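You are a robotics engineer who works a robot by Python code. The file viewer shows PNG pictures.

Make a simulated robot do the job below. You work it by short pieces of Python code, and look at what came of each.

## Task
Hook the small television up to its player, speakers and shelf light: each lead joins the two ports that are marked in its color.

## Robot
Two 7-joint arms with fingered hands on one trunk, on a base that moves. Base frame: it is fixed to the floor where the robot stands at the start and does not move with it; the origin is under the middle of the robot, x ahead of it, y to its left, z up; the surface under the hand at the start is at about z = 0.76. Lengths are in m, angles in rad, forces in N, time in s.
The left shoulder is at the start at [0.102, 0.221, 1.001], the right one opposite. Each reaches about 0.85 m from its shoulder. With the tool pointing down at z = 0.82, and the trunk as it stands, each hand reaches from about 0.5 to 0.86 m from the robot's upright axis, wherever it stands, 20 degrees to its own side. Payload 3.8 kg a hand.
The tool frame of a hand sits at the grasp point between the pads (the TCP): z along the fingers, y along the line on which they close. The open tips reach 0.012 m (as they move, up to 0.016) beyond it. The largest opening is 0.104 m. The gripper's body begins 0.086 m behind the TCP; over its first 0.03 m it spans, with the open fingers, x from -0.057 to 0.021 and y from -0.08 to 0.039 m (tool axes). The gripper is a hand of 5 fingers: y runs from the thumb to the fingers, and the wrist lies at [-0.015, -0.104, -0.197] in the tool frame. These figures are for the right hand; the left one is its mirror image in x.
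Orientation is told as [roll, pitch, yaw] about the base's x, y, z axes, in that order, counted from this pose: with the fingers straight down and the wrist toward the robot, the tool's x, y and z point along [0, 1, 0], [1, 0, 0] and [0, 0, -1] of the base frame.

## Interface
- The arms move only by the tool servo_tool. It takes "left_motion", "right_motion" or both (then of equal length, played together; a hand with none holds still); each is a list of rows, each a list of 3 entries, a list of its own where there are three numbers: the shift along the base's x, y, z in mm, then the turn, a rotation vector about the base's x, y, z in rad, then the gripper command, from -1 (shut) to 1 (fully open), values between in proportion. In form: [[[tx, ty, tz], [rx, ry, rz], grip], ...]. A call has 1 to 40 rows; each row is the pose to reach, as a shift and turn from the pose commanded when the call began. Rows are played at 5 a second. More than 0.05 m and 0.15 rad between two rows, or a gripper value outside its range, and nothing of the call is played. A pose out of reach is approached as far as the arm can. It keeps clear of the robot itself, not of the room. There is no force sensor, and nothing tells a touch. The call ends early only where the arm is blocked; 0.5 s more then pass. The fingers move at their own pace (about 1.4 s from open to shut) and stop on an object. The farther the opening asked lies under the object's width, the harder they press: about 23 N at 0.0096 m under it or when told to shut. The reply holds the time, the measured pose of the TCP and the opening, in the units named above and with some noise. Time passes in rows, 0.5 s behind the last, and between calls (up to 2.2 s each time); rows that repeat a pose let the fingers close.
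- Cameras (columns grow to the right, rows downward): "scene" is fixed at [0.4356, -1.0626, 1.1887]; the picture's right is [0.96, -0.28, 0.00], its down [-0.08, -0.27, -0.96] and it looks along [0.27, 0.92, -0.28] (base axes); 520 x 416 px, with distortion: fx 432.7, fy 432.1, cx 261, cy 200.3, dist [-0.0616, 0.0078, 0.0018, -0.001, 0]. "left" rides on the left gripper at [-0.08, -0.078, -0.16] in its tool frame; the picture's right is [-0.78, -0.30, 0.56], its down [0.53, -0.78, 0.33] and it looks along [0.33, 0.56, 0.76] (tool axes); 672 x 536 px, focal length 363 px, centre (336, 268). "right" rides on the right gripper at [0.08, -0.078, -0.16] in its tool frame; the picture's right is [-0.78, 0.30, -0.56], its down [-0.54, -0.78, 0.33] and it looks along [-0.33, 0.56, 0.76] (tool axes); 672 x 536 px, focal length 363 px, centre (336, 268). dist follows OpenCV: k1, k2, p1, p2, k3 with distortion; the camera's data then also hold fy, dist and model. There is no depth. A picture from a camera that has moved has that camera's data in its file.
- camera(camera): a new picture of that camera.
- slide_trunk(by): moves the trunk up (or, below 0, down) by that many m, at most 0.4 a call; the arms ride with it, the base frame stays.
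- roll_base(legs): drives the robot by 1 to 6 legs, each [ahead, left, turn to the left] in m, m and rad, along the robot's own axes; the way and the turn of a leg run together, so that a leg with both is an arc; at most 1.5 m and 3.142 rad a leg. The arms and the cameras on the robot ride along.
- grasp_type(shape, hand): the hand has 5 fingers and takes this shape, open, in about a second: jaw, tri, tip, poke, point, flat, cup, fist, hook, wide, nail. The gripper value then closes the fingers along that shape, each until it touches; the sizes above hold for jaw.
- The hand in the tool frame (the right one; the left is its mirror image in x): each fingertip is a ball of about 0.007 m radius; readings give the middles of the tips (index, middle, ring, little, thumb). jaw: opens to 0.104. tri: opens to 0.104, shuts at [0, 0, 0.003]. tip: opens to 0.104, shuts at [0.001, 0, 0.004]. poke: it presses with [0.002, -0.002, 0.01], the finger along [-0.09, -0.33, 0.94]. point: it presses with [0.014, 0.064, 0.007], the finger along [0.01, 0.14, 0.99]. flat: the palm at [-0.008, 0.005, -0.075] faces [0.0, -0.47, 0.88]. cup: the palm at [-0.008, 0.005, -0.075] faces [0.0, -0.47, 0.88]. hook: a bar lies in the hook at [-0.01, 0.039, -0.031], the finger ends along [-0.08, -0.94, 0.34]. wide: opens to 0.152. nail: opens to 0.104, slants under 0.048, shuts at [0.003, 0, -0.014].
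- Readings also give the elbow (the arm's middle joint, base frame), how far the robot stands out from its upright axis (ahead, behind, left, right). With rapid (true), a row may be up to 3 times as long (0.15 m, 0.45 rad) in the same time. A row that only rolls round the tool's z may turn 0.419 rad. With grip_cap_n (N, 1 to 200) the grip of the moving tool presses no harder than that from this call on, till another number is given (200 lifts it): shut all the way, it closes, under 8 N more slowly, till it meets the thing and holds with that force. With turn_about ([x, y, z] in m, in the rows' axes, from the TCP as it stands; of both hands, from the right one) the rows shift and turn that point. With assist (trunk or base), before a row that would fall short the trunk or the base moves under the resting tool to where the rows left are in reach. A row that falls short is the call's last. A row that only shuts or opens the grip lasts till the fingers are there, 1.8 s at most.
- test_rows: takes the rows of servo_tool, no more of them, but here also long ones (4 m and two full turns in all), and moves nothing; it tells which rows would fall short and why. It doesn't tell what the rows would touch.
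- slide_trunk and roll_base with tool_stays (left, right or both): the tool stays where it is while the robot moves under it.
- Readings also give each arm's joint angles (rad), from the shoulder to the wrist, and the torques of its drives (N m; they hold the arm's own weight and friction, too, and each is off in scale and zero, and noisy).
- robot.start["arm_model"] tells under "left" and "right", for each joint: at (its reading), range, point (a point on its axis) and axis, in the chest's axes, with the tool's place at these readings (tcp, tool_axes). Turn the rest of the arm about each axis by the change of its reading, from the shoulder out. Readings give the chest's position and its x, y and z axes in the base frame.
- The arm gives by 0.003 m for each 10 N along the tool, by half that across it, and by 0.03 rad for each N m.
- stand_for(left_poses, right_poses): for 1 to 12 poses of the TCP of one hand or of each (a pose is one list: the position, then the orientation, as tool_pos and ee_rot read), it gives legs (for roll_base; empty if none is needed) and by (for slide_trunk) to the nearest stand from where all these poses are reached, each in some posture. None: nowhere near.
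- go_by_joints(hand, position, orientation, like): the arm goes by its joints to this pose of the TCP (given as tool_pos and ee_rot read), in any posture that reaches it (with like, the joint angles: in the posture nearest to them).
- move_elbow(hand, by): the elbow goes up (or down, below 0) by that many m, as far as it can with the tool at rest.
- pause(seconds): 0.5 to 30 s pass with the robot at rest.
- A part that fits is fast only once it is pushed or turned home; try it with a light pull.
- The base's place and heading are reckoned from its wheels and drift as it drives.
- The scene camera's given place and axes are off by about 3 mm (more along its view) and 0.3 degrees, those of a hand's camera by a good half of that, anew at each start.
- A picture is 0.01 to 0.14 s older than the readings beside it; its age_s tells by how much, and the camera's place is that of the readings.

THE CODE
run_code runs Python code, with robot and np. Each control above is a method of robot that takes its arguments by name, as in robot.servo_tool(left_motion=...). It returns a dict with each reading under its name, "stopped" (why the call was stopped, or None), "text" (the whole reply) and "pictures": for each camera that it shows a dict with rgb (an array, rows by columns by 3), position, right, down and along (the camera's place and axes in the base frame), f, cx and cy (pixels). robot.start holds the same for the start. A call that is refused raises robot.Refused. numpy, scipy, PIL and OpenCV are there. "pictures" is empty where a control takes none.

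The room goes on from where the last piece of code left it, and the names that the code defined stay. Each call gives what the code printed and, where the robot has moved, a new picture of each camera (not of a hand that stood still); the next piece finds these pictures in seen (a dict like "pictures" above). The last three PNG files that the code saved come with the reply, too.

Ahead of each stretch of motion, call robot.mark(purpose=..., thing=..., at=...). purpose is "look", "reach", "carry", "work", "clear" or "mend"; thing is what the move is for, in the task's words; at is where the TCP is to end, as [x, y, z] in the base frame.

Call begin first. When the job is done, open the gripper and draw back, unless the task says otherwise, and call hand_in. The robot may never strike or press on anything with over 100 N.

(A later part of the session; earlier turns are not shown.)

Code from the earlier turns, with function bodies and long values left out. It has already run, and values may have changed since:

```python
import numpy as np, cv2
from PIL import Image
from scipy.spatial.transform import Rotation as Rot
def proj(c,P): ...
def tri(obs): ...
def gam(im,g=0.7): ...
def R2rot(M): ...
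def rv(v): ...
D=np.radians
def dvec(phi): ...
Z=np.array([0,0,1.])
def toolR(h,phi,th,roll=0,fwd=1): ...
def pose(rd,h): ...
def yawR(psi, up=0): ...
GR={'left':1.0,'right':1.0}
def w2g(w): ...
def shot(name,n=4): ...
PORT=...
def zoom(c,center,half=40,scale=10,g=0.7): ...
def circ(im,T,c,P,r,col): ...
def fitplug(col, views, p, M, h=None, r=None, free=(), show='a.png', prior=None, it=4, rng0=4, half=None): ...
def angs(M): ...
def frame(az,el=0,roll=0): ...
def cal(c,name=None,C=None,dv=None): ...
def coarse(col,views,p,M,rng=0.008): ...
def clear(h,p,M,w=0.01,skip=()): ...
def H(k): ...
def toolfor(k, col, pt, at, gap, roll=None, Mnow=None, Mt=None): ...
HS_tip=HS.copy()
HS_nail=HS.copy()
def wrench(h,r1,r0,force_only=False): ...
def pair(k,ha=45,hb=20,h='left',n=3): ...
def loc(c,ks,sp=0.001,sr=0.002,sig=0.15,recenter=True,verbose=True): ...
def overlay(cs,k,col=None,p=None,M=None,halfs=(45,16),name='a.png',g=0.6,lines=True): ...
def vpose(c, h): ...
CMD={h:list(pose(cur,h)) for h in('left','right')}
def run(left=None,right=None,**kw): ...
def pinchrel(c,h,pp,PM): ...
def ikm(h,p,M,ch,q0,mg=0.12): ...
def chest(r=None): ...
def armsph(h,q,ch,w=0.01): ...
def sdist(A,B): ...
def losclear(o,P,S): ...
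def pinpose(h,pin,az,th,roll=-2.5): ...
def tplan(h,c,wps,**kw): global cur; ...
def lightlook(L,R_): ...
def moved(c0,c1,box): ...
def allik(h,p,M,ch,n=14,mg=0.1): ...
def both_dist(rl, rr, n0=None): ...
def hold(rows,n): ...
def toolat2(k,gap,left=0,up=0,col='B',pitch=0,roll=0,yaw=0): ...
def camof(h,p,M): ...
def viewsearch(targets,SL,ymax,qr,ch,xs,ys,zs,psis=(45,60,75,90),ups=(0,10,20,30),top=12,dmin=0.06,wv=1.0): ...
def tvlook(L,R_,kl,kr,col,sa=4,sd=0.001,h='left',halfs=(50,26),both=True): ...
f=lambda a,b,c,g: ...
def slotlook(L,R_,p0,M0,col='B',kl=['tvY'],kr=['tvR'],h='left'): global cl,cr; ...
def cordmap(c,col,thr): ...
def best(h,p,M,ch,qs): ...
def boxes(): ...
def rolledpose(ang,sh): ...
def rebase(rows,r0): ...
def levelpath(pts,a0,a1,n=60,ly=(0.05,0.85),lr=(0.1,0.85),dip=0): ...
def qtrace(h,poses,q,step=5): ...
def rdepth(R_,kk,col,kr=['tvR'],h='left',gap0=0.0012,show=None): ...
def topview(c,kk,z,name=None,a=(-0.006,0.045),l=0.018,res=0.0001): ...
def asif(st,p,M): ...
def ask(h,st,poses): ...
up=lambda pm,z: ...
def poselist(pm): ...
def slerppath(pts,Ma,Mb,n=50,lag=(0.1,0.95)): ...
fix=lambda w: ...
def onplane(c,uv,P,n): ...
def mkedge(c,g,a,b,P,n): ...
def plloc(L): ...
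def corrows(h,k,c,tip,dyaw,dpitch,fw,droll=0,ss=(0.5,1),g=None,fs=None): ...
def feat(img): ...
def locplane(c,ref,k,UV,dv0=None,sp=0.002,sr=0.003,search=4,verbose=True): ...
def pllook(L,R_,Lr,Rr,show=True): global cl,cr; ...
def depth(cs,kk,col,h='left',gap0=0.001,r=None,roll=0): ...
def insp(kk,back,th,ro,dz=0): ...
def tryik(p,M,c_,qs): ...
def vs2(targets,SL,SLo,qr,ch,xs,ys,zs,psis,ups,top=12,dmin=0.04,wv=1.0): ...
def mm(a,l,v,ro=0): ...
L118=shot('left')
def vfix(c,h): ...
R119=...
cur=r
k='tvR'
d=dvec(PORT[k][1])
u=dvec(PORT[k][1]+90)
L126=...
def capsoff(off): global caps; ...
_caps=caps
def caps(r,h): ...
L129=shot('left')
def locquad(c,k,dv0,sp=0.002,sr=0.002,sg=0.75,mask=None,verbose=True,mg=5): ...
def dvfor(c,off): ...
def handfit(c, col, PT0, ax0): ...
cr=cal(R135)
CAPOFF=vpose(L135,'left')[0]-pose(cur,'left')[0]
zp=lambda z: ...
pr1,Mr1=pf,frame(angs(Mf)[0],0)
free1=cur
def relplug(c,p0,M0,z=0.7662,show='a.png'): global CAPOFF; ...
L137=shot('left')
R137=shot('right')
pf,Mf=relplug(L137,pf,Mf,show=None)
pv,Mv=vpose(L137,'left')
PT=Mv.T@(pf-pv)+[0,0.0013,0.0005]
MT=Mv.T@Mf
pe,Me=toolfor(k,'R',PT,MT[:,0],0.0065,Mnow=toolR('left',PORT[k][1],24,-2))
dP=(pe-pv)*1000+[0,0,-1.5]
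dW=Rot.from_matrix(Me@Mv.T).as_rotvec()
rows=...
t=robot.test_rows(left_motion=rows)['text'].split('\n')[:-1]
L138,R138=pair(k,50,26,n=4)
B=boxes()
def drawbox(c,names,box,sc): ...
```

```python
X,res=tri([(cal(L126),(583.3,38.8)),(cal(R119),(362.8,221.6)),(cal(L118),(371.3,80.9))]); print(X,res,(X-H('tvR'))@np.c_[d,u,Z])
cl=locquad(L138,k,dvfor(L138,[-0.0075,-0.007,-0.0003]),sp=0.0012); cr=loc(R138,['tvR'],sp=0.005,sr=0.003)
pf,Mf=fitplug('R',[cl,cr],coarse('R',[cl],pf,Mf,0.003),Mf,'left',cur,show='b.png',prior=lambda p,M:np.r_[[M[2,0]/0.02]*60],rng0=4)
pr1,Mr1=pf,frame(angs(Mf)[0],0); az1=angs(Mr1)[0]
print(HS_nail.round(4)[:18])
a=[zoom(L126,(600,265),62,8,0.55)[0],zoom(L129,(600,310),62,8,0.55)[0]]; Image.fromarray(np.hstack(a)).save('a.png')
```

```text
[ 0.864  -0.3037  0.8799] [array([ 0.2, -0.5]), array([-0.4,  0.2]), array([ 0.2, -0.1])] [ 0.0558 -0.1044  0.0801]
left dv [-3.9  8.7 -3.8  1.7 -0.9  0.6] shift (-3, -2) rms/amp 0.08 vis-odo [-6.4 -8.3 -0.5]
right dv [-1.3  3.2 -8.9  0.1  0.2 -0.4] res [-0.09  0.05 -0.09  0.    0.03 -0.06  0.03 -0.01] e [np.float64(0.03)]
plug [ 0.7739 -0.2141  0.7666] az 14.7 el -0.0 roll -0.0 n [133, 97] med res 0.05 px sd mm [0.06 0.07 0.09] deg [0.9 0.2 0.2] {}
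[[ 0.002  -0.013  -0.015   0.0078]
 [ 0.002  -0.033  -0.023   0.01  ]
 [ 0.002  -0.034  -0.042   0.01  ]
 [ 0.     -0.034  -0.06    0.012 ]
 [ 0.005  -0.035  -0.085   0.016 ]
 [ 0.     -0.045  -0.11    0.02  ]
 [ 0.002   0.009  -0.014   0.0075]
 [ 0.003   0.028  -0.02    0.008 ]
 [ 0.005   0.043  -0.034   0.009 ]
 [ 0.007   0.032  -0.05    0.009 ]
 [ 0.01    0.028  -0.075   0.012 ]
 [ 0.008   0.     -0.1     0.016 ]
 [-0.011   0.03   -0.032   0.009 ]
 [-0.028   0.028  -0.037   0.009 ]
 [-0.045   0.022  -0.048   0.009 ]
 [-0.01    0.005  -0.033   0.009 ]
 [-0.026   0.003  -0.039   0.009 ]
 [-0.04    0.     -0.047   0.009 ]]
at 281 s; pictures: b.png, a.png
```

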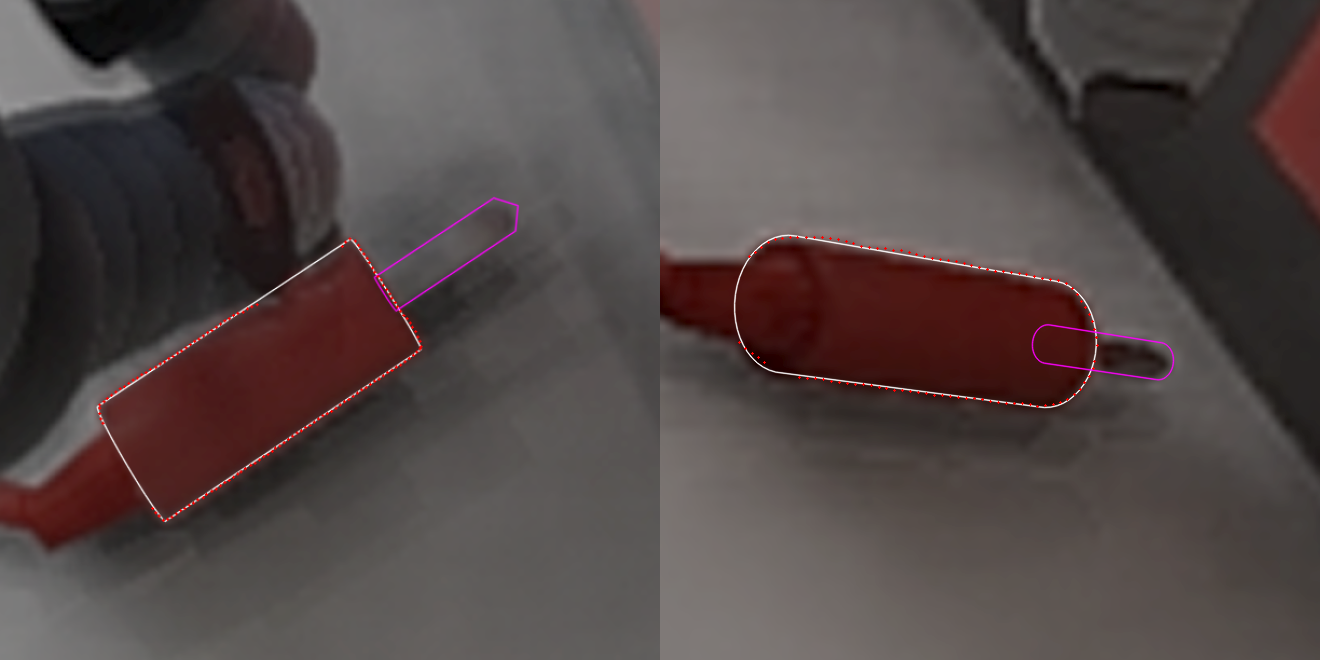

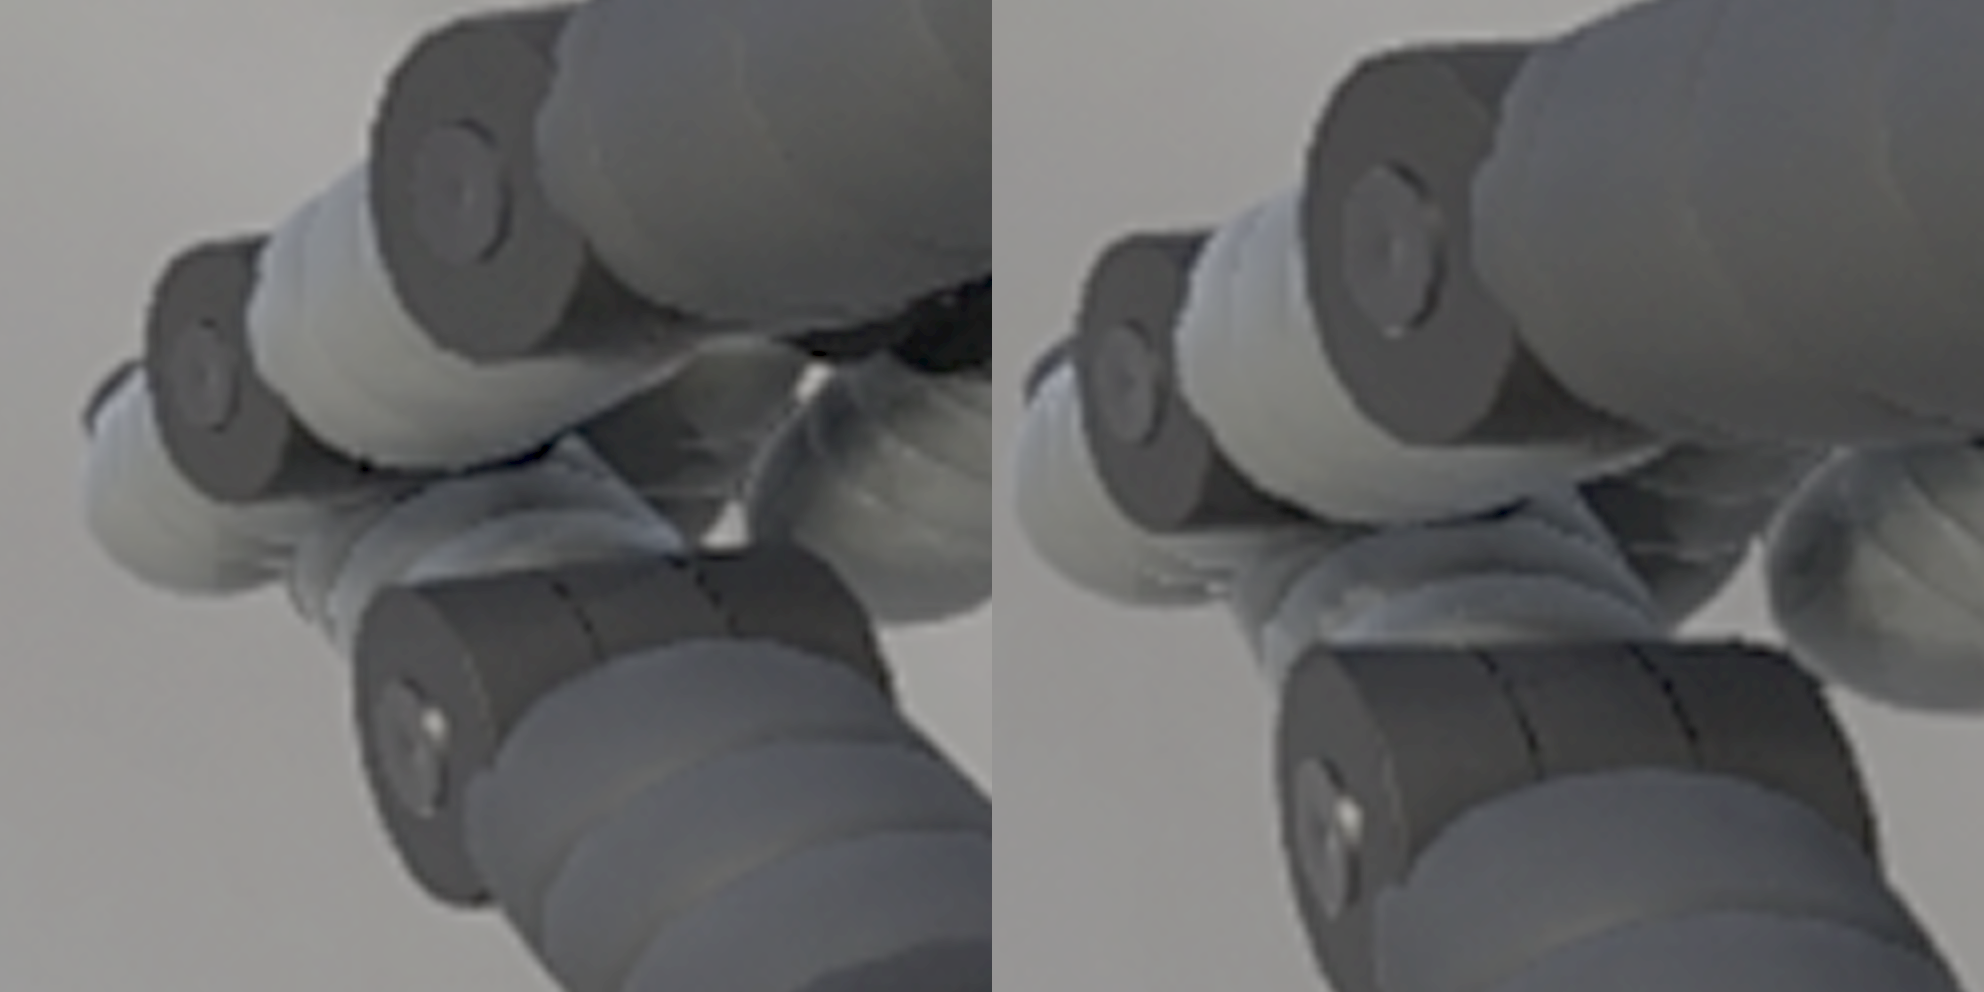

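```python
_boxes2=boxes
def boxes():
    B=_boxes2(); c,ph,hs=B['screen']; B['screen']=(c+dvec(ph)*0.009,ph,hs); return B
PIN_tip=np.array([0,0,0.0035]); PIN_nail=np.array([-0.002,-0.002,-0.0145]); HS=HS_nail; PIN=PIN_nail
ch=chest(); ql=np.array(cur['left_joint angles']); qr=np.array(cur['right_joint angles']); OFFL=np.array([-0.007,-0.0075,-0.0003])
for dx in(0.03,0.045,0.06):
    c_=(ch[0]+[dx,0,0],ch[1]); print('dx',dx)
    for th in(10,13):
        for nm,(p,M) in(('pick',pinpose('left',pr1-dvec(az1)*0.018+Z*0.002,az1,th,0)),('ins',insp('tvR',0.028,th,-3,0.002))):
            q,e=ikm('left',p-OFFL,M,c_,ql,0.05); print('  ',th,nm,round(e,4),q.round(2),{a:(round(float(b[0]),3),b[1]) for a,b in clear('left',p,M,0.022).items() if b[0]<0.035})
dx=0.05; c_=(ch[0]+[dx,0,0],ch[1])
pk1,Mk1=pinpose('left',pr1-dvec(az1)*0.018+Z*0.002,az1,12,0); pi_,Mi_=insp('tvR',0.038,12,-3,0.002)
qP,_=ikm('left',pk1-OFFL,Mk1,c_,ql,0.05); qI,_=ikm('left',pi_-OFFL,Mi_,c_,ql,0.05)
SLP=armsph('left',qP,c_,0.03)[0]; SLI=armsph('left',qI,c_,0.012)[0]; SLP[:,:3]+=OFFL; SLI[:,:3]+=OFFL
pr_,Mr_=vpose(R138,'right'); print(pr_,cr['position'])
for nm,P,psi,up in(('now',pr_,50,40),('a',[0.78,-0.40,0.83],62,40),('b',[0.785,-0.40,0.83],70,40),('c',[0.79,-0.40,0.82],65,48),('d',[0.795,-0.425,0.835],50,40),('e',[0.79,-0.41,0.81],58,50),('f',[0.79,-0.39,0.82],75,45)):
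    M=yawR(psi,up); c2=camof('right',np.array(P),M); v=H(k)-c2['position']; HS=HS_tip
    q,e=ikm('right',np.array(P)-OFFL,M,c_,qr,0.05); SR=armsph('right',q,c_,0.01)[0]; SR[:,:3]+=OFFL
    cl_={a:round(float(b[0]),3) for a,b in clear('right',np.array(P),M,0.01).items() if b[0]<0.05}; HS=HS_nail
    print(nm,'az %.0f el %.0f d %.2f'%(np.degrees(np.arctan2(v[1],v[0])),np.degrees(np.arcsin(v[2]/np.linalg.norm(v))),np.linalg.norm(v)),proj(c2,H(k)).round(),'los tip %.3f hole %.3f'%(losclear(c2['position'],H(k)-0.005*d,SLI).min(),losclear(c2['position'],H(k),SLI).min()),'dist %.3f %.3f'%(sdist(SR,SLP),sdist(SR,SLI)),round(e,3),q.round(2),cl_)
```

```text
dx 0.03
   10 pick 0.0041 [ 1.8  -0.01 -1.5   0.3  -2.3   1.71 -0.96] {'light': (0.032, 18), 'tvbase': (0.032, 1), 'screen': (0.013, 23), 'table': (-0.001, 6)}
   10 ins 0.0 [ 1.88  0.13 -1.6   0.49 -2.15  1.64 -1.12] {'tvbase': (0.019, 8), 'screen': (0.008, 23), 'table': (0.031, 6)}
   13 pick 0.0 [ 1.84  0.04 -1.73  0.41 -2.09  1.69 -0.86] {'light': (0.029, 18), 'tvbase': (0.033, 1), 'screen': (0.022, 23), 'table': (-0.001, 6)}
   13 ins 0.0 [ 1.88  0.21 -1.61  0.64 -2.17  1.64 -1.02] {'tvbase': (0.02, 1), 'screen': (0.017, 23), 'table': (0.031, 6)}
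dx 0.045
   10 pick 0.0 [ 1.84  0.12 -1.67  0.56 -2.11  1.77 -0.84] {'light': (0.032, 18), 'tvbase': (0.032, 1), 'screen': (0.013, 23), 'table': (-0.001, 6)}
   10 ins 0.0 [ 1.91  0.25 -1.66  0.72 -2.1   1.68 -1.01] {'tvbase': (0.019, 8), 'screen': (0.008, 23), 'table': (0.031, 6)}
   13 pick 0.0 [ 1.89  0.17 -1.81  0.68 -1.99  1.73 -0.73] {'light': (0.029, 18), 'tvbase': (0.033, 1), 'screen': (0.022, 23), 'table': (-0.001, 6)}
   13 ins 0.0 [ 1.9   0.3  -1.65  0.82 -2.13  1.67 -0.94] {'tvbase': (0.02, 1), 'screen': (0.017, 23), 'table': (0.031, 6)}
dx 0.06
   10 pick 0.0 [ 1.93  0.2  -1.87  0.76 -1.9   1.75 -0.72] {'light': (0.032, 18), 'tvbase': (0.032, 1), 'screen': (0.013, 23), 'table': (-0.001, 6)}
   10 ins 0.0 [ 1.93  0.33 -1.71  0.88 -2.05  1.71 -0.94] {'tvbase': (0.019, 8), 'screen': (0.008, 23), 'table': (0.031, 6)}
   13 pick 0.0 [ 1.85  0.26 -1.68  0.85 -2.11  1.81 -0.68] {'light': (0.029, 18), 'tvbase': (0.033, 1), 'screen': (0.022, 23), 'table': (-0.001, 6)}
   13 ins 0.0 [ 1.92  0.37 -1.69  0.96 -2.09  1.7  -0.87] {'tvbase': (0.02, 1), 'screen': (0.017, 23), 'table': (0.031, 6)}
[ 0.7489 -0.4258  0.8354] [ 0.5858 -0.4994  0.908 ]
now az 53 el -16 d 0.39 [201. 194.] los tip -0.003 hole 0.001 dist 0.043 0.088 0.0 [ 1.5   0.61 -1.23  1.47  1.5  -0.3  -0.27] {'spkR': 0.046}
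a az 61 el -16 d 0.36 [228. 213.] los tip 0.003 hole 0.007 dist 0.030 0.078 0.0 [ 1.53  0.37 -1.14  1.04  2.18 -0.58 -1.1 ] {'spkR': 0.025}
b az 65 el -16 d 0.37 [248. 224.] los tip 0.006 hole 0.010 dist 0.035 0.083 0.0 [ 1.52  0.21 -0.94  0.75  2.14 -0.88 -1.28] {'spkR': 0.008}
c az 64 el -11 d 0.36 [219. 228.] los tip 0.006 hole 0.009 dist 0.047 0.096 0.0 [ 1.39  0.23 -0.84  0.85  2.19 -0.75 -1.39] {'spkR': 0.012, 'table': 0.04}
d az 60 el -17 d 0.36 [158. 177.] los tip 0.002 hole 0.006 dist 0.050 0.096 0.0 [ 1.52  0.47 -1.18  1.2   1.82 -0.36 -0.66] {'spkR': 0.011}
e az 61 el -8 d 0.36 [195. 208.] los tip 0.004 hole 0.007 dist 0.058 0.108 0.0 [ 1.28  0.3  -0.82  1.03  2.15 -0.57 -1.34] {'spkR': 0.016, 'table': 0.03}
f az 68 el -12 d 0.36 [257. 241.] los tip 0.009 hole 0.013 dist 0.039 0.089 0.002 [ 1.6   0.01 -0.78  0.3   2.2  -1.1  -1.59] {'spkR': -0.001, 'table': 0.04}
at 281 s; pictures: none, as the robot has not moved
```

```python
robot.mark(purpose='mend',thing='red lead plug that slipped from the pinch',at=[float(a) for a in pk1])
r=robot.roll_base(legs=[[0.035,0,0]],tool_stays='left'); cur=r; print(r['stopped'],r['robot x, y, heading'],r['left_tool_pos'],r['right_tool_pos'],r['left_joint angles'])
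for h_ in('left','right'): CMD[h_]=list(pose(cur,h_))
L139=shot('left'); R139=shot('right')
cl=locquad(L139,k,dvfor(L139,OFFL),sp=0.002); cr=loc(R139,['tvR'],sp=0.005,sr=0.003)
pf,Mf=fitplug('R',[cl,cr],pr1,Mr1,'left',cur,show=None,prior=lambda p,M:np.r_[[M[2,0]/0.02]*60],rng0=4)
overlay([cl,cr],k,'R',pf,Mf,halfs=(80,80),name='a.png')
```

```text
None [0.0329, -0.4349, -0.003] [0.7717, -0.1956, 0.801] [0.7905, -0.42, 0.8351] [1.864, 0.461, -1.578, 1.148, -2.299, 1.682, -0.726]
left dv [-3.7  8.7 -3.9  1.4 -0.6  1.9] shift (-2, -1) rms/amp 0.08 vis-odo [-6.2 -8.3 -0.4]
right dv [ 1.   4.6 -9.   0.4 -0.1  0.1] res [-0.07  0.08 -0.06  0.01  0.01 -0.08 -0.01 -0.01] e [np.float64(0.03)]
plug [ 0.7739 -0.2141  0.7667] az 14.7 el -0.0 roll 0.0 n [125, 112] med res 0.04 px sd mm [0.06 0.07 0.08] deg [0.9 0.2 0.2] {}
at 288 s; pictures: scene, right, a.png
```

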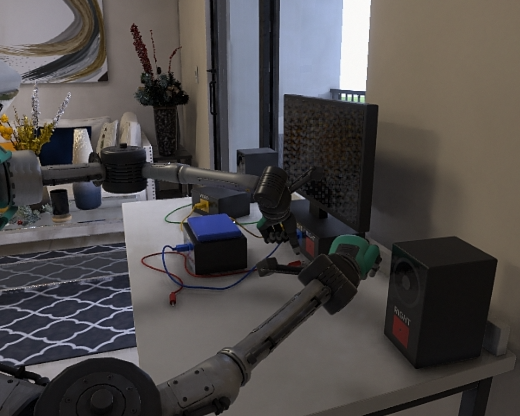

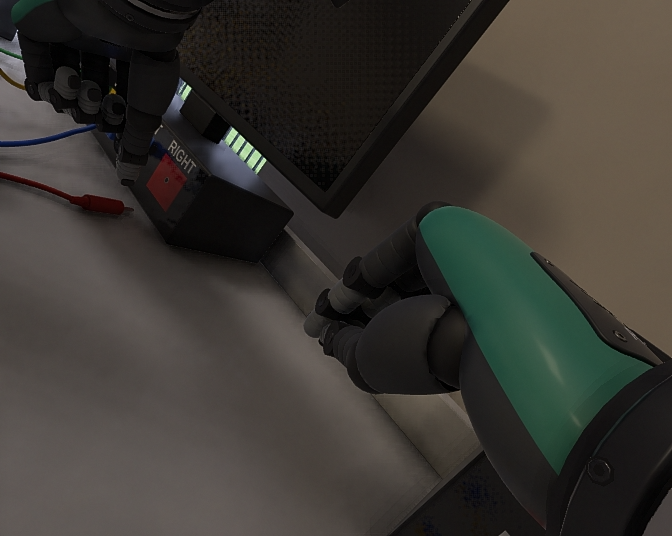

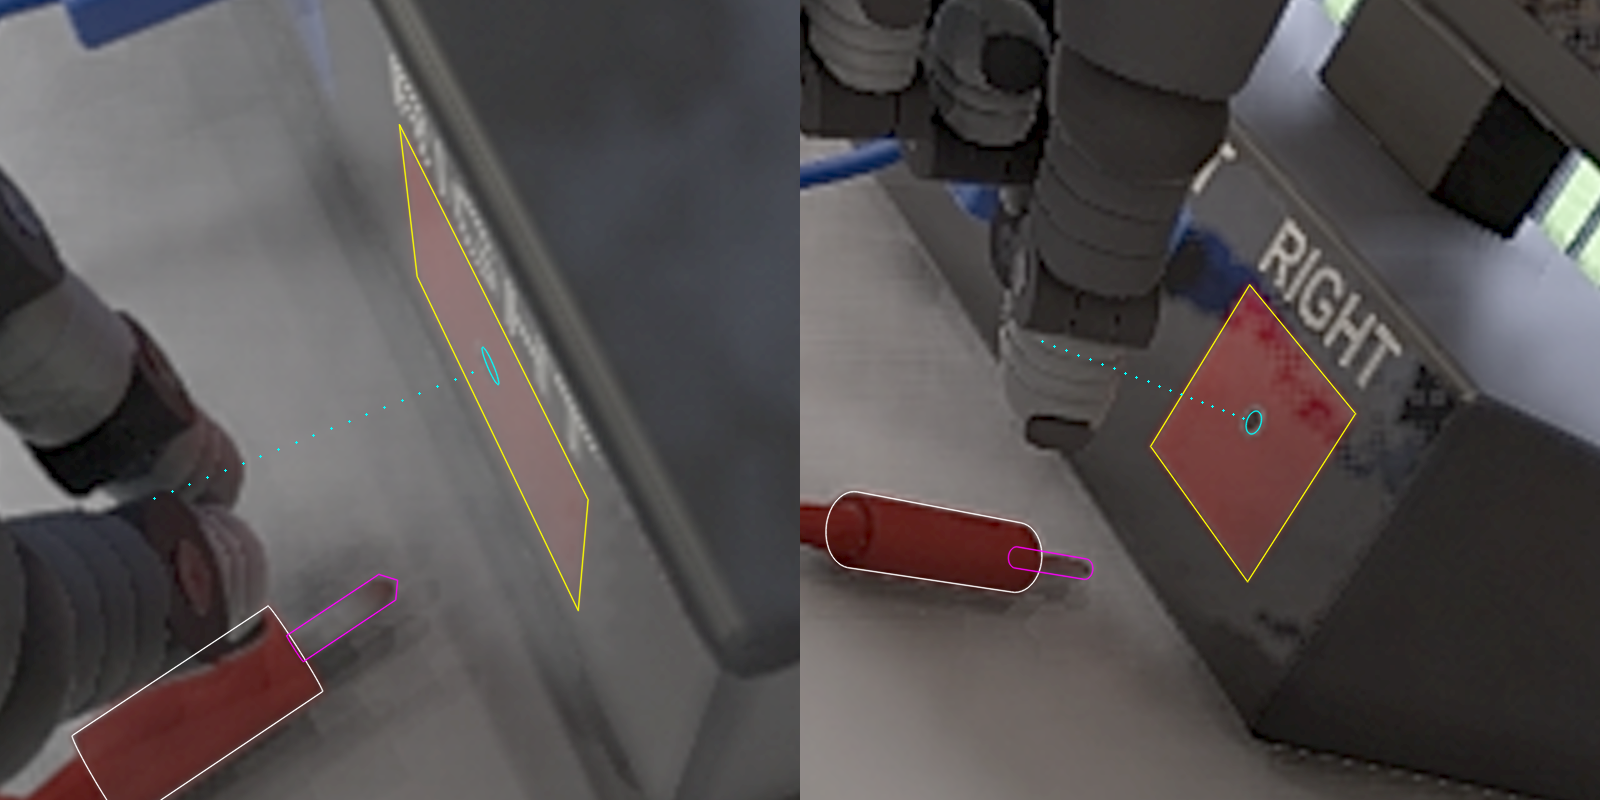

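```python
pr1,Mr1=pf,frame(angs(Mf)[0],0); az1=angs(Mr1)[0]
pk1,Mk1=pinpose('left',pr1-dvec(az1)*0.018+Z*0.002,az1,12,0); print(pk1)
fl=vfix(L139,'left'); up_=np.r_[pk1[:2]-[0.003,0],0.826]
rl=tplan('left',L139,[fl(up_,Mk1,w2g(0.04))],n=4); pv,Mv=vpose(L139,'left')
print([round(min(v[0] for kk,v in clear('left',pv+np.array(t)/1000,rv(w)@Mv,0.03).items() if kk!='table'),3) for t,w,g in rl],{a:(round(float(b[0]),3),b[1]) for a,b in clear('left',up_,Mk1,0.104).items() if b[0]<0.04})
both_dist(rl,[[[0,0,0],[0,0,0],-1]]*len(rl)); t=robot.test_rows(left_motion=rl)['text'].split('\n')[:-1]; print(t)
r=run(left=rl)
cur=robot.grasp_type(shape='nail',hand='left'); GR['left']=1.0; print(cur['left_fingertips'],cur['left_tool_pos'])
dP=(pk1+Z*0.018-up_)*1000; g0=w2g(0.0215)
rows=[[[float(x) for x in dP*s_],[0,0,0],g] for s_,g in((0.0,w2g(0.07)),(0.05,w2g(0.045)),(0.15,w2g(0.03)),(0.35,g0),(0.6,g0),(0.85,g0),(1,g0))]
r=run(left=rows); print(cur['left_width'],cur['left_fingertips'])
L140=shot('left'); R140=shot('right')
Image.fromarray(np.hstack([zoom(L140,(345,340),80,5,0.55)[0],zoom(R140,proj(cr,pr1+[-0.015,0,0.02]),66,6,0.55)[0][np.r_[0:792,[791]*8]]])).save('b.png')
```

```text
[ 0.757  -0.2165  0.7541]
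[np.float64(0.032), np.float64(0.036), np.float64(0.028), np.float64(0.022)] {'screen': (0.022, 23)}
arm distance [0.1  0.09 0.09 0.09]
end q [ 2.06  0.12 -1.99  0.62 -1.77  1.76 -0.83] [ 1.52  0.46 -1.18  1.19  1.83 -0.37 -0.67]
['every row is in reach']
t 292.0 stopped None
left [ 0.7603 -0.2108  0.828 ] [-0.207 -0.001  1.825] w 0.0337 q [ 1.93  0.15 -1.56  0.63 -2.19  1.88 -0.87] tau [17.48 -0.29  3.68 -0.26 -0.66  0.35  0.02]
["left joints allow a turn about the tool's z of: [2.269, 0.0]"]
 meas-cmd [ 0.  -1.3 -0.1 -0.9  1.3 -4.3]
[[-0.0002, 0.0578, 0.0031], [0.0091, -0.0043, -0.0471], [0.0256, -0.0065, -0.0548], [0.0361, -0.0081, -0.0619], [-0.0014, -0.0581, 0.0015]] [0.7601, -0.2107, 0.8277]
t 295.8 stopped None
left [ 0.7633 -0.2117  0.7724] [-0.207 -0.001  1.825] w 0.0237 q [ 1.84  0.12 -1.58  0.56 -2.2   1.78 -0.85] tau [18.78 -0.68  3.54 -0.09 -0.75  0.38 -0.01]
["left joints allow a turn about the tool's z of: [2.269, 0.0]"]
 meas-cmd [ 0.  -2.2 -1.7 -0.9  1.3 -4.3]
0.0237 [[-0.0023, 0.0171, -0.0141], [0.0083, -0.0037, -0.048], [0.0256, -0.0065, -0.0548], [0.0361, -0.0081, -0.0619], [-0.0008, -0.0212, -0.0154]]
at 296 s; pictures: scene, left, b.png
```

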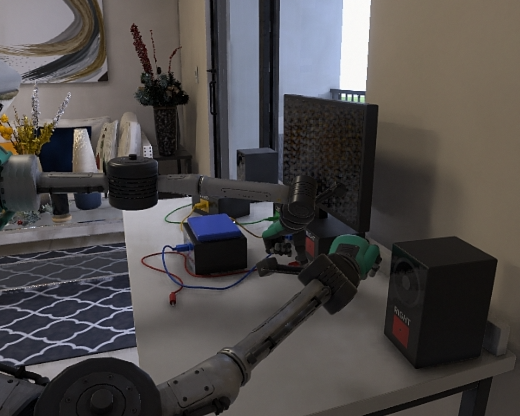

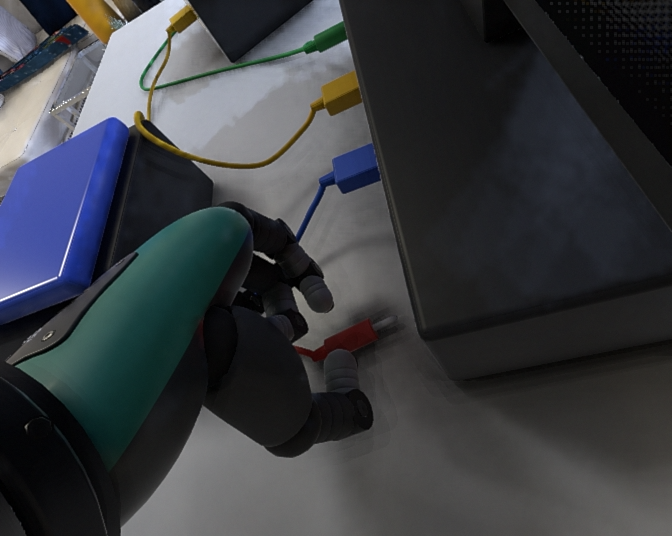

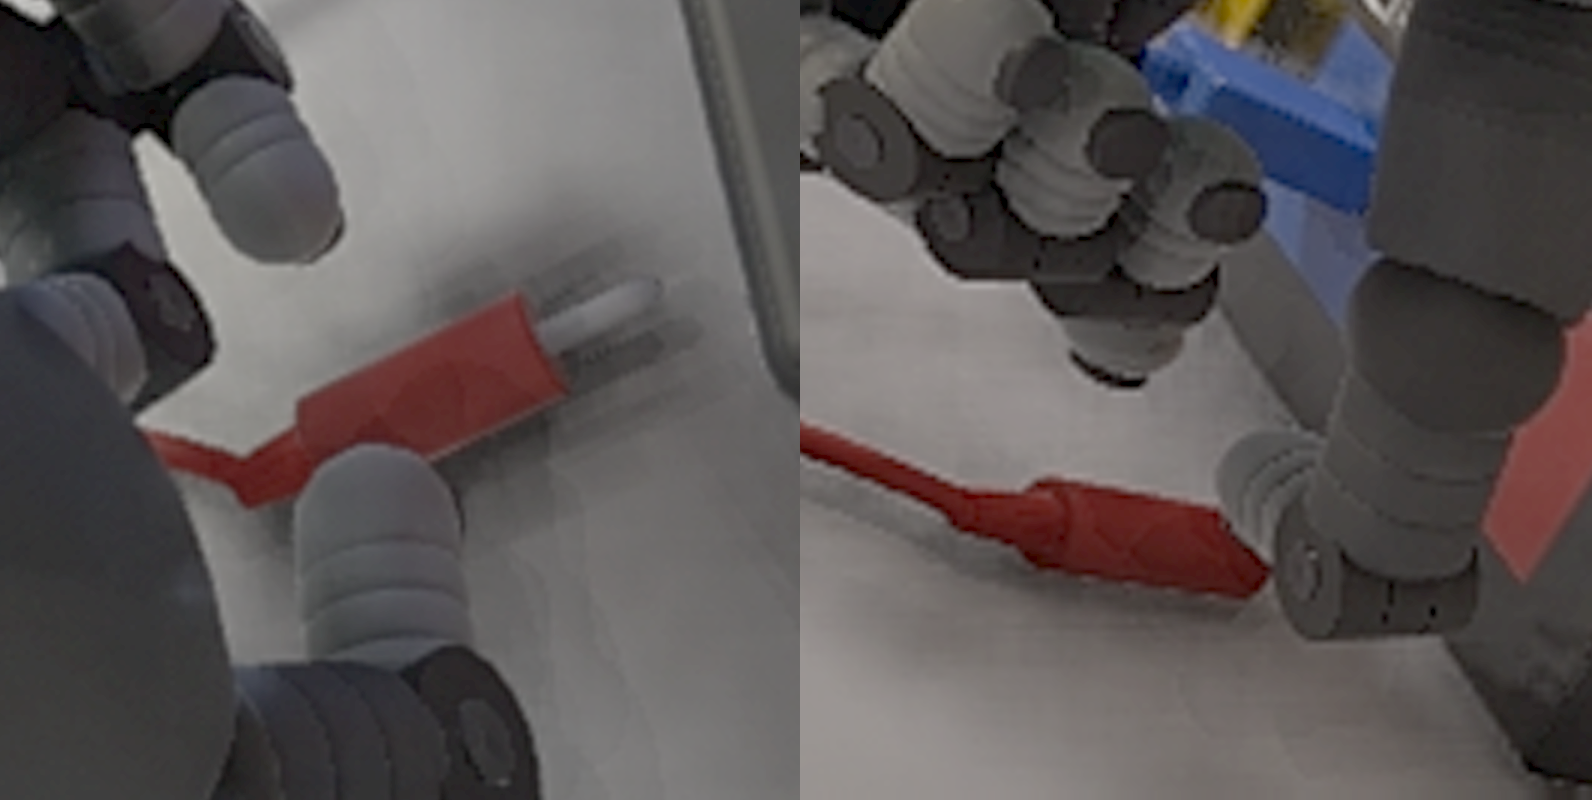

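```python
def caps(r,h):
    if r is None or h is None: return []
    if r[h+'_shape']!='nail': return [(a+CAPOFF,b+CAPOFF,rad) for a,b,rad in _caps(r,h)]
    p,M=pose(r,h); f=np.array(r[h+'_fingertips']); i,t=f[0],f[4]
    cs=[(t,t+[0,-0.02,-0.007],0.0088),(t+[0,-0.021,-0.007],t+[0,-0.021,-0.05],0.011),(i,i+[0,0.019,-0.006],0.0082),(i+[0,0.019,-0.006],i+[0,0.034,-0.02],0.009)]
    return [(p+M@a+CAPOFF,p+M@b+CAPOFF,rad) for a,b,rad in cs]
OFFL=np.array([-0.0062,-0.0083,-0.0004])
def relplug(c,p0,M0,z=0.7666,show='a.png',off=None):
    c['dv']=dvfor(c,OFFL if off is None else off); cl=cal(c); global CAPOFF; CAPOFF=vpose(c,'left')[0]-pose(c['cur'],'left')[0]
    p_=coarse('R',[cl],p0,M0,0.004); o=cl['position']; p_=o+(p_-o)*(z-o[2])/(p_[2]-o[2])
    pf,Mf=fitplug('R',[cl],p_,M0,'left',c['cur'],show=show,prior=zp(z),rng0=4); pinchrel(c,'left',pf,Mf); print(vpose(c,'left')[0]); return pf,frame(angs(Mf)[0],0)
pf,Mf=relplug(L140,pr1,Mr1)
R140['dv']=R139['dv']; cr=cal(R140); L140['dv']=dvfor(L140,OFFL+np.r_[(pr1-pf)[:2],0]); cl=cal(L140); pv,Mv=vpose(L140,'left'); f_=np.array(cur['left_fingertips'])
out=[]
for c,cen,hh,sc in((cl,(345,340),80,5),(cr,proj(cr,pr1+[-0.015,0,0.02]),50,8)):
    im,T=zoom(c,cen,hh,sc,0.55)
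    for P in (pv+f_[[0,1,4]]@Mv.T): circ(im,T,c,P,0.007,(0,255,0))
    out.append(im)
Image.fromarray(np.hstack(out)).save('b.png')
```

```text
plug [ 0.7725 -0.2158  0.7666] az 14.9 el -0.0 roll 0.1 n [124] med res 0.01 px sd mm [0.09 0.06 0.06] deg [0.9 0.2 0.3] {}
pinch in the plug frame [-16.8   0.2  20.3] tips [[-16.2, 19.3, 19.9], [-18.3, -19.0, 20.9]]
[ 0.7568 -0.2177  0.7723]
at 296 s; pictures: a.png, b.png
```

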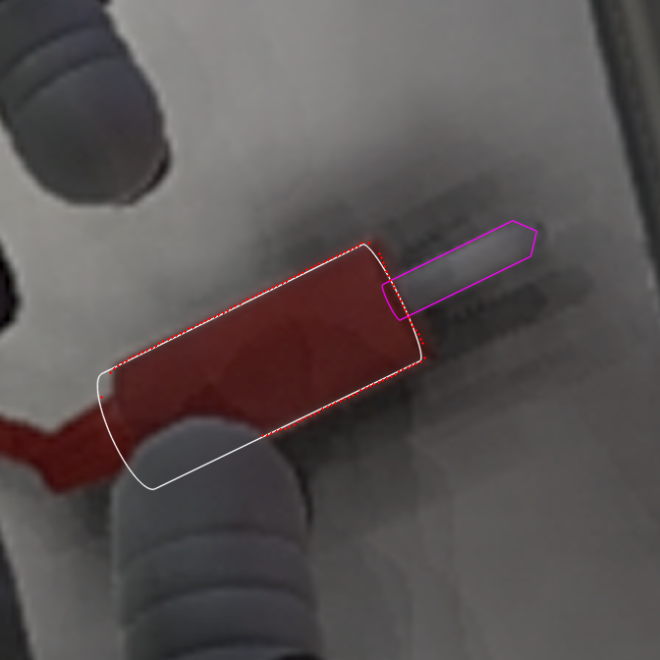

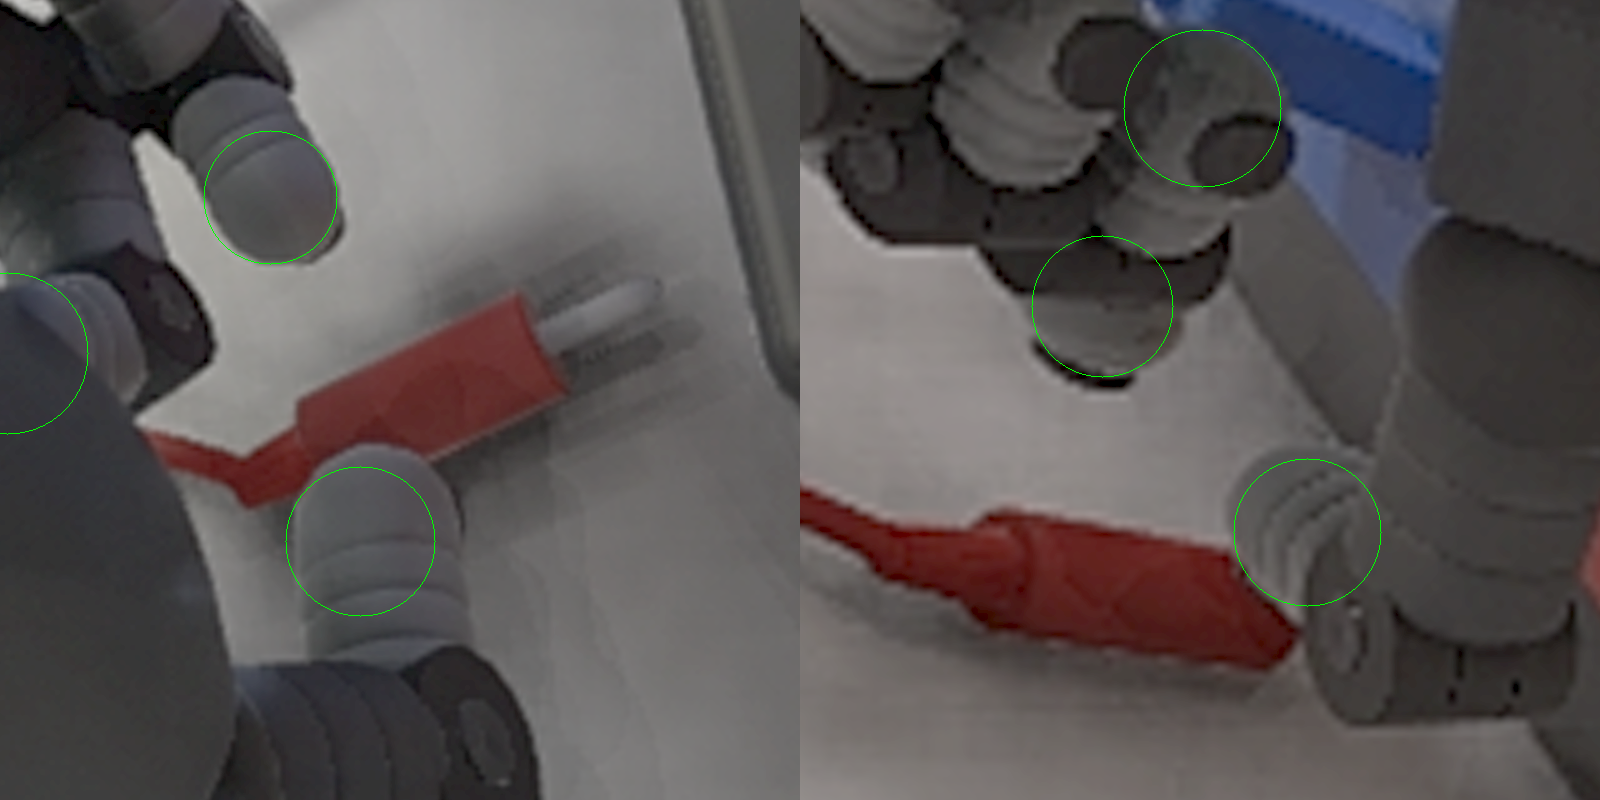

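```python
t=Mr1@np.array([-0.3,-0.3,0]); free1=cur; g0=GR['left']
rows=[[[float(t[0]*s_),float(t[1]*s_),-z],[0,0,0],g0] for s_,z in((0.5,8),(1,15),(1,19),(1,20.8))]
r=run(left=rows); print(cur['left_width'],cur['left_fingertips'],wrench('left',cur,free1,True).round(1))
L141=shot('left'); R141=shot('right')
pf,Mf=relplug(L141,pr1,Mr1,show=None)
Image.fromarray(np.hstack([zoom(L141,(335,335),50,8,0.55)[0],zoom(R141,proj(cr,pr1+[-0.015,0,0.005]),40,10,0.55)[0]])).save('b.png')
```

```text
t 297.1 stopped None
left [ 0.7629 -0.2111  0.7519] [-0.209 -0.001  1.825] w 0.0216 q [ 1.81  0.11 -1.59  0.54 -2.21  1.75 -0.84] tau [16.2  -0.16  3.1  -0.4  -0.43  0.62  0.02]
["left joints allow a turn about the tool's z of: [2.269, 0.0]"]
 meas-cmd [-0.2 -1.3 -1.4 -0.4 -0.6 -4.3]
0.0216 [[-0.0032, 0.0177, -0.0149], [0.0083, -0.0038, -0.0474], [0.0241, -0.0067, -0.0548], [0.0372, -0.0084, -0.061], [-0.0035, -0.0189, -0.0141]] [ 1.  -1.1  3.4]
plug [ 0.7764 -0.2138  0.7666] az 14.9 el -0.1 roll -0.0 n [181] med res 0.04 px sd mm [0.09 0.06 0.06] deg [0.9 0.2 0.2] {}
pinch in the plug frame [-18.1  -0.3  -0.1] tips [[-16.9, 19.4, 0.5], [-16.7, -17.2, -0.2]]
[ 0.7595 -0.2165  0.7519]
at 297 s; pictures: scene, left, b.png
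```

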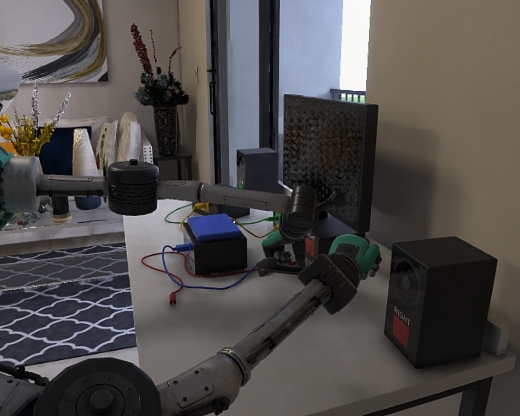

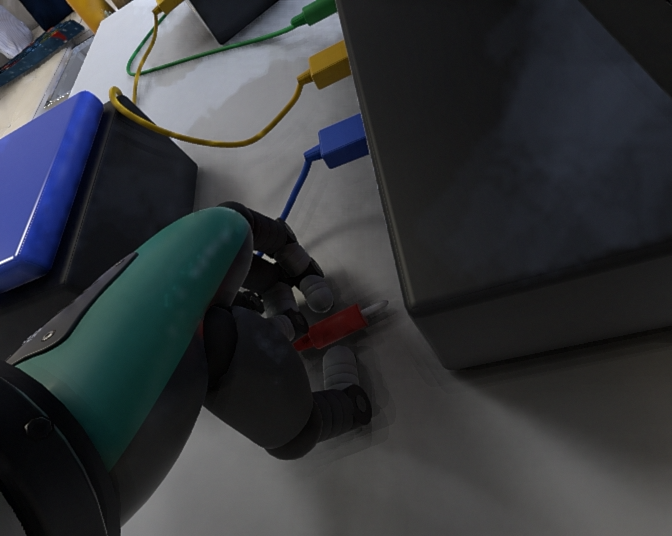

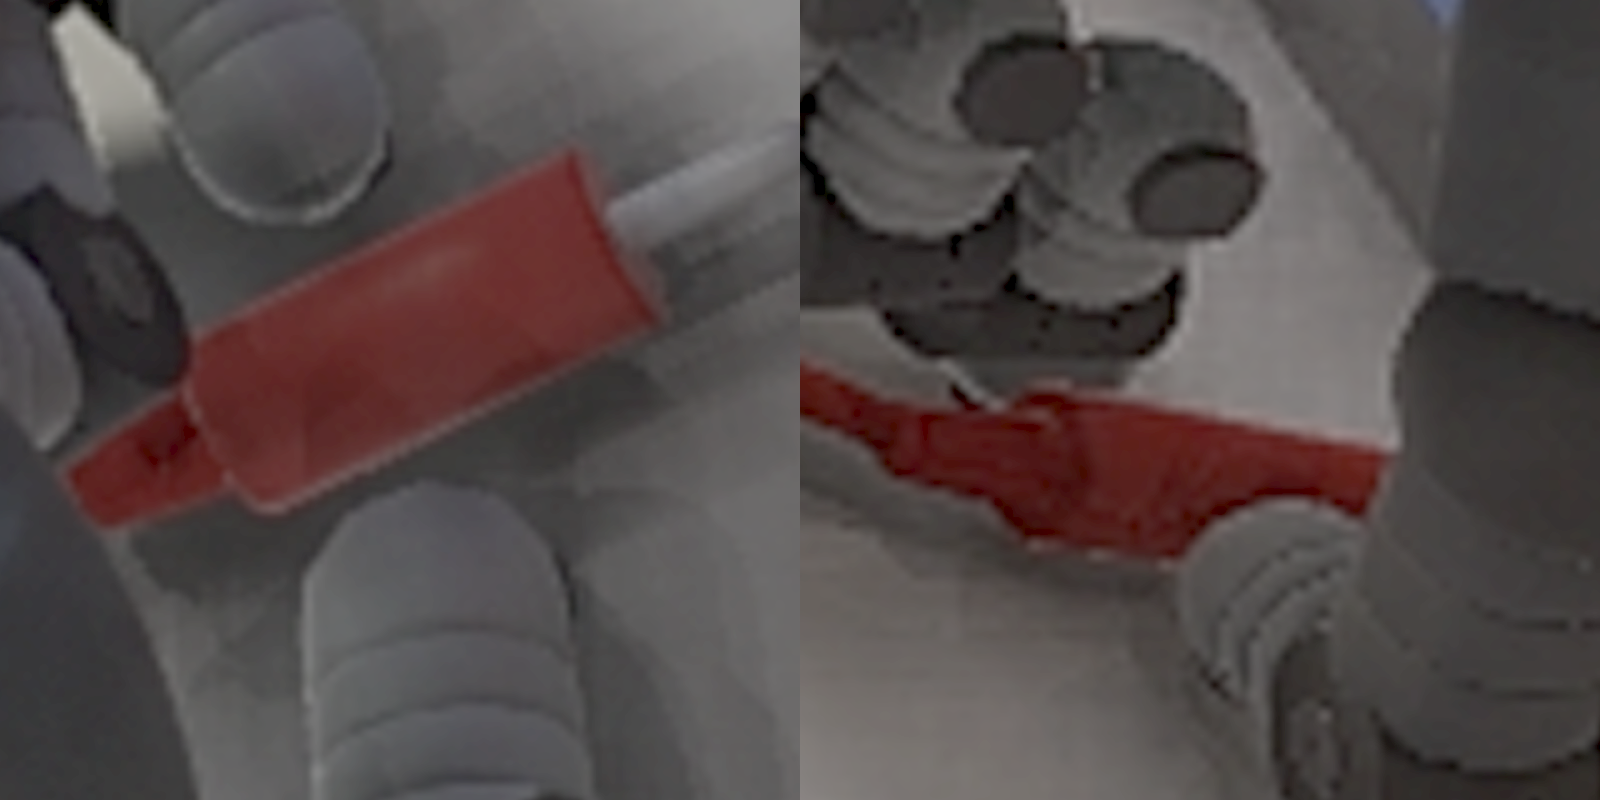

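```python
t=[float(a) for a in Mr1@np.array([0,-0.3,-1.5])]
r=run(left=[[t,[0,0,0],g0],[t,[0,0,0],-1]]+[[t,[0,0,0],-1]]*6,grip_cap_n=5); print(cur['left_width'],cur['left_fingertips'],wrench('left',cur,free1,True).round(1))
L142=shot('left'); R142=shot('right')
pf,Mf=relplug(L142,pf,Mr1,show=None)
Image.fromarray(np.hstack([zoom(L142,(335,335),50,8,0.55)[0],zoom(R142,proj(cr,pr1+[-0.015,0,0.005]),40,10,0.55)[0]])).save('b.png')
```

```text
t 298.9 stopped None
left [ 0.763  -0.2107  0.7515] [-0.209 -0.003  1.827] w 0.008 q [ 1.81  0.1  -1.59  0.53 -2.21  1.75 -0.84] tau [16.62 -0.63  3.26  0.18 -0.21  0.07 -0.02]
["left joints allow a turn about the tool's z of: [2.269, 0.0]"]
 meas-cmd [-0.1 -0.6 -0.3  1.5 -0.1 -2.3]
0.008 [[-0.0034, 0.01, -0.0149], [0.0096, -0.0036, -0.0538], [0.0244, -0.0076, -0.0611], [0.0357, -0.0068, -0.0665], [-0.0027, -0.0127, -0.0164]] [-0.8  0.5  4.2]
plug [ 0.7765 -0.2148  0.7666] az 13.6 el -0.0 roll -0.0 n [127] med res 0.01 px sd mm [0.08 0.06 0.06] deg [0.9 0.2 0.2] {}
pinch in the plug frame [-17.7   0.7  -0.4] tips [[-16.6, 12.7, 0.3], [-17.2, -10.0, 1.6]]
[ 0.7596 -0.2161  0.7516]
at 299 s; pictures: scene, left, b.png
```

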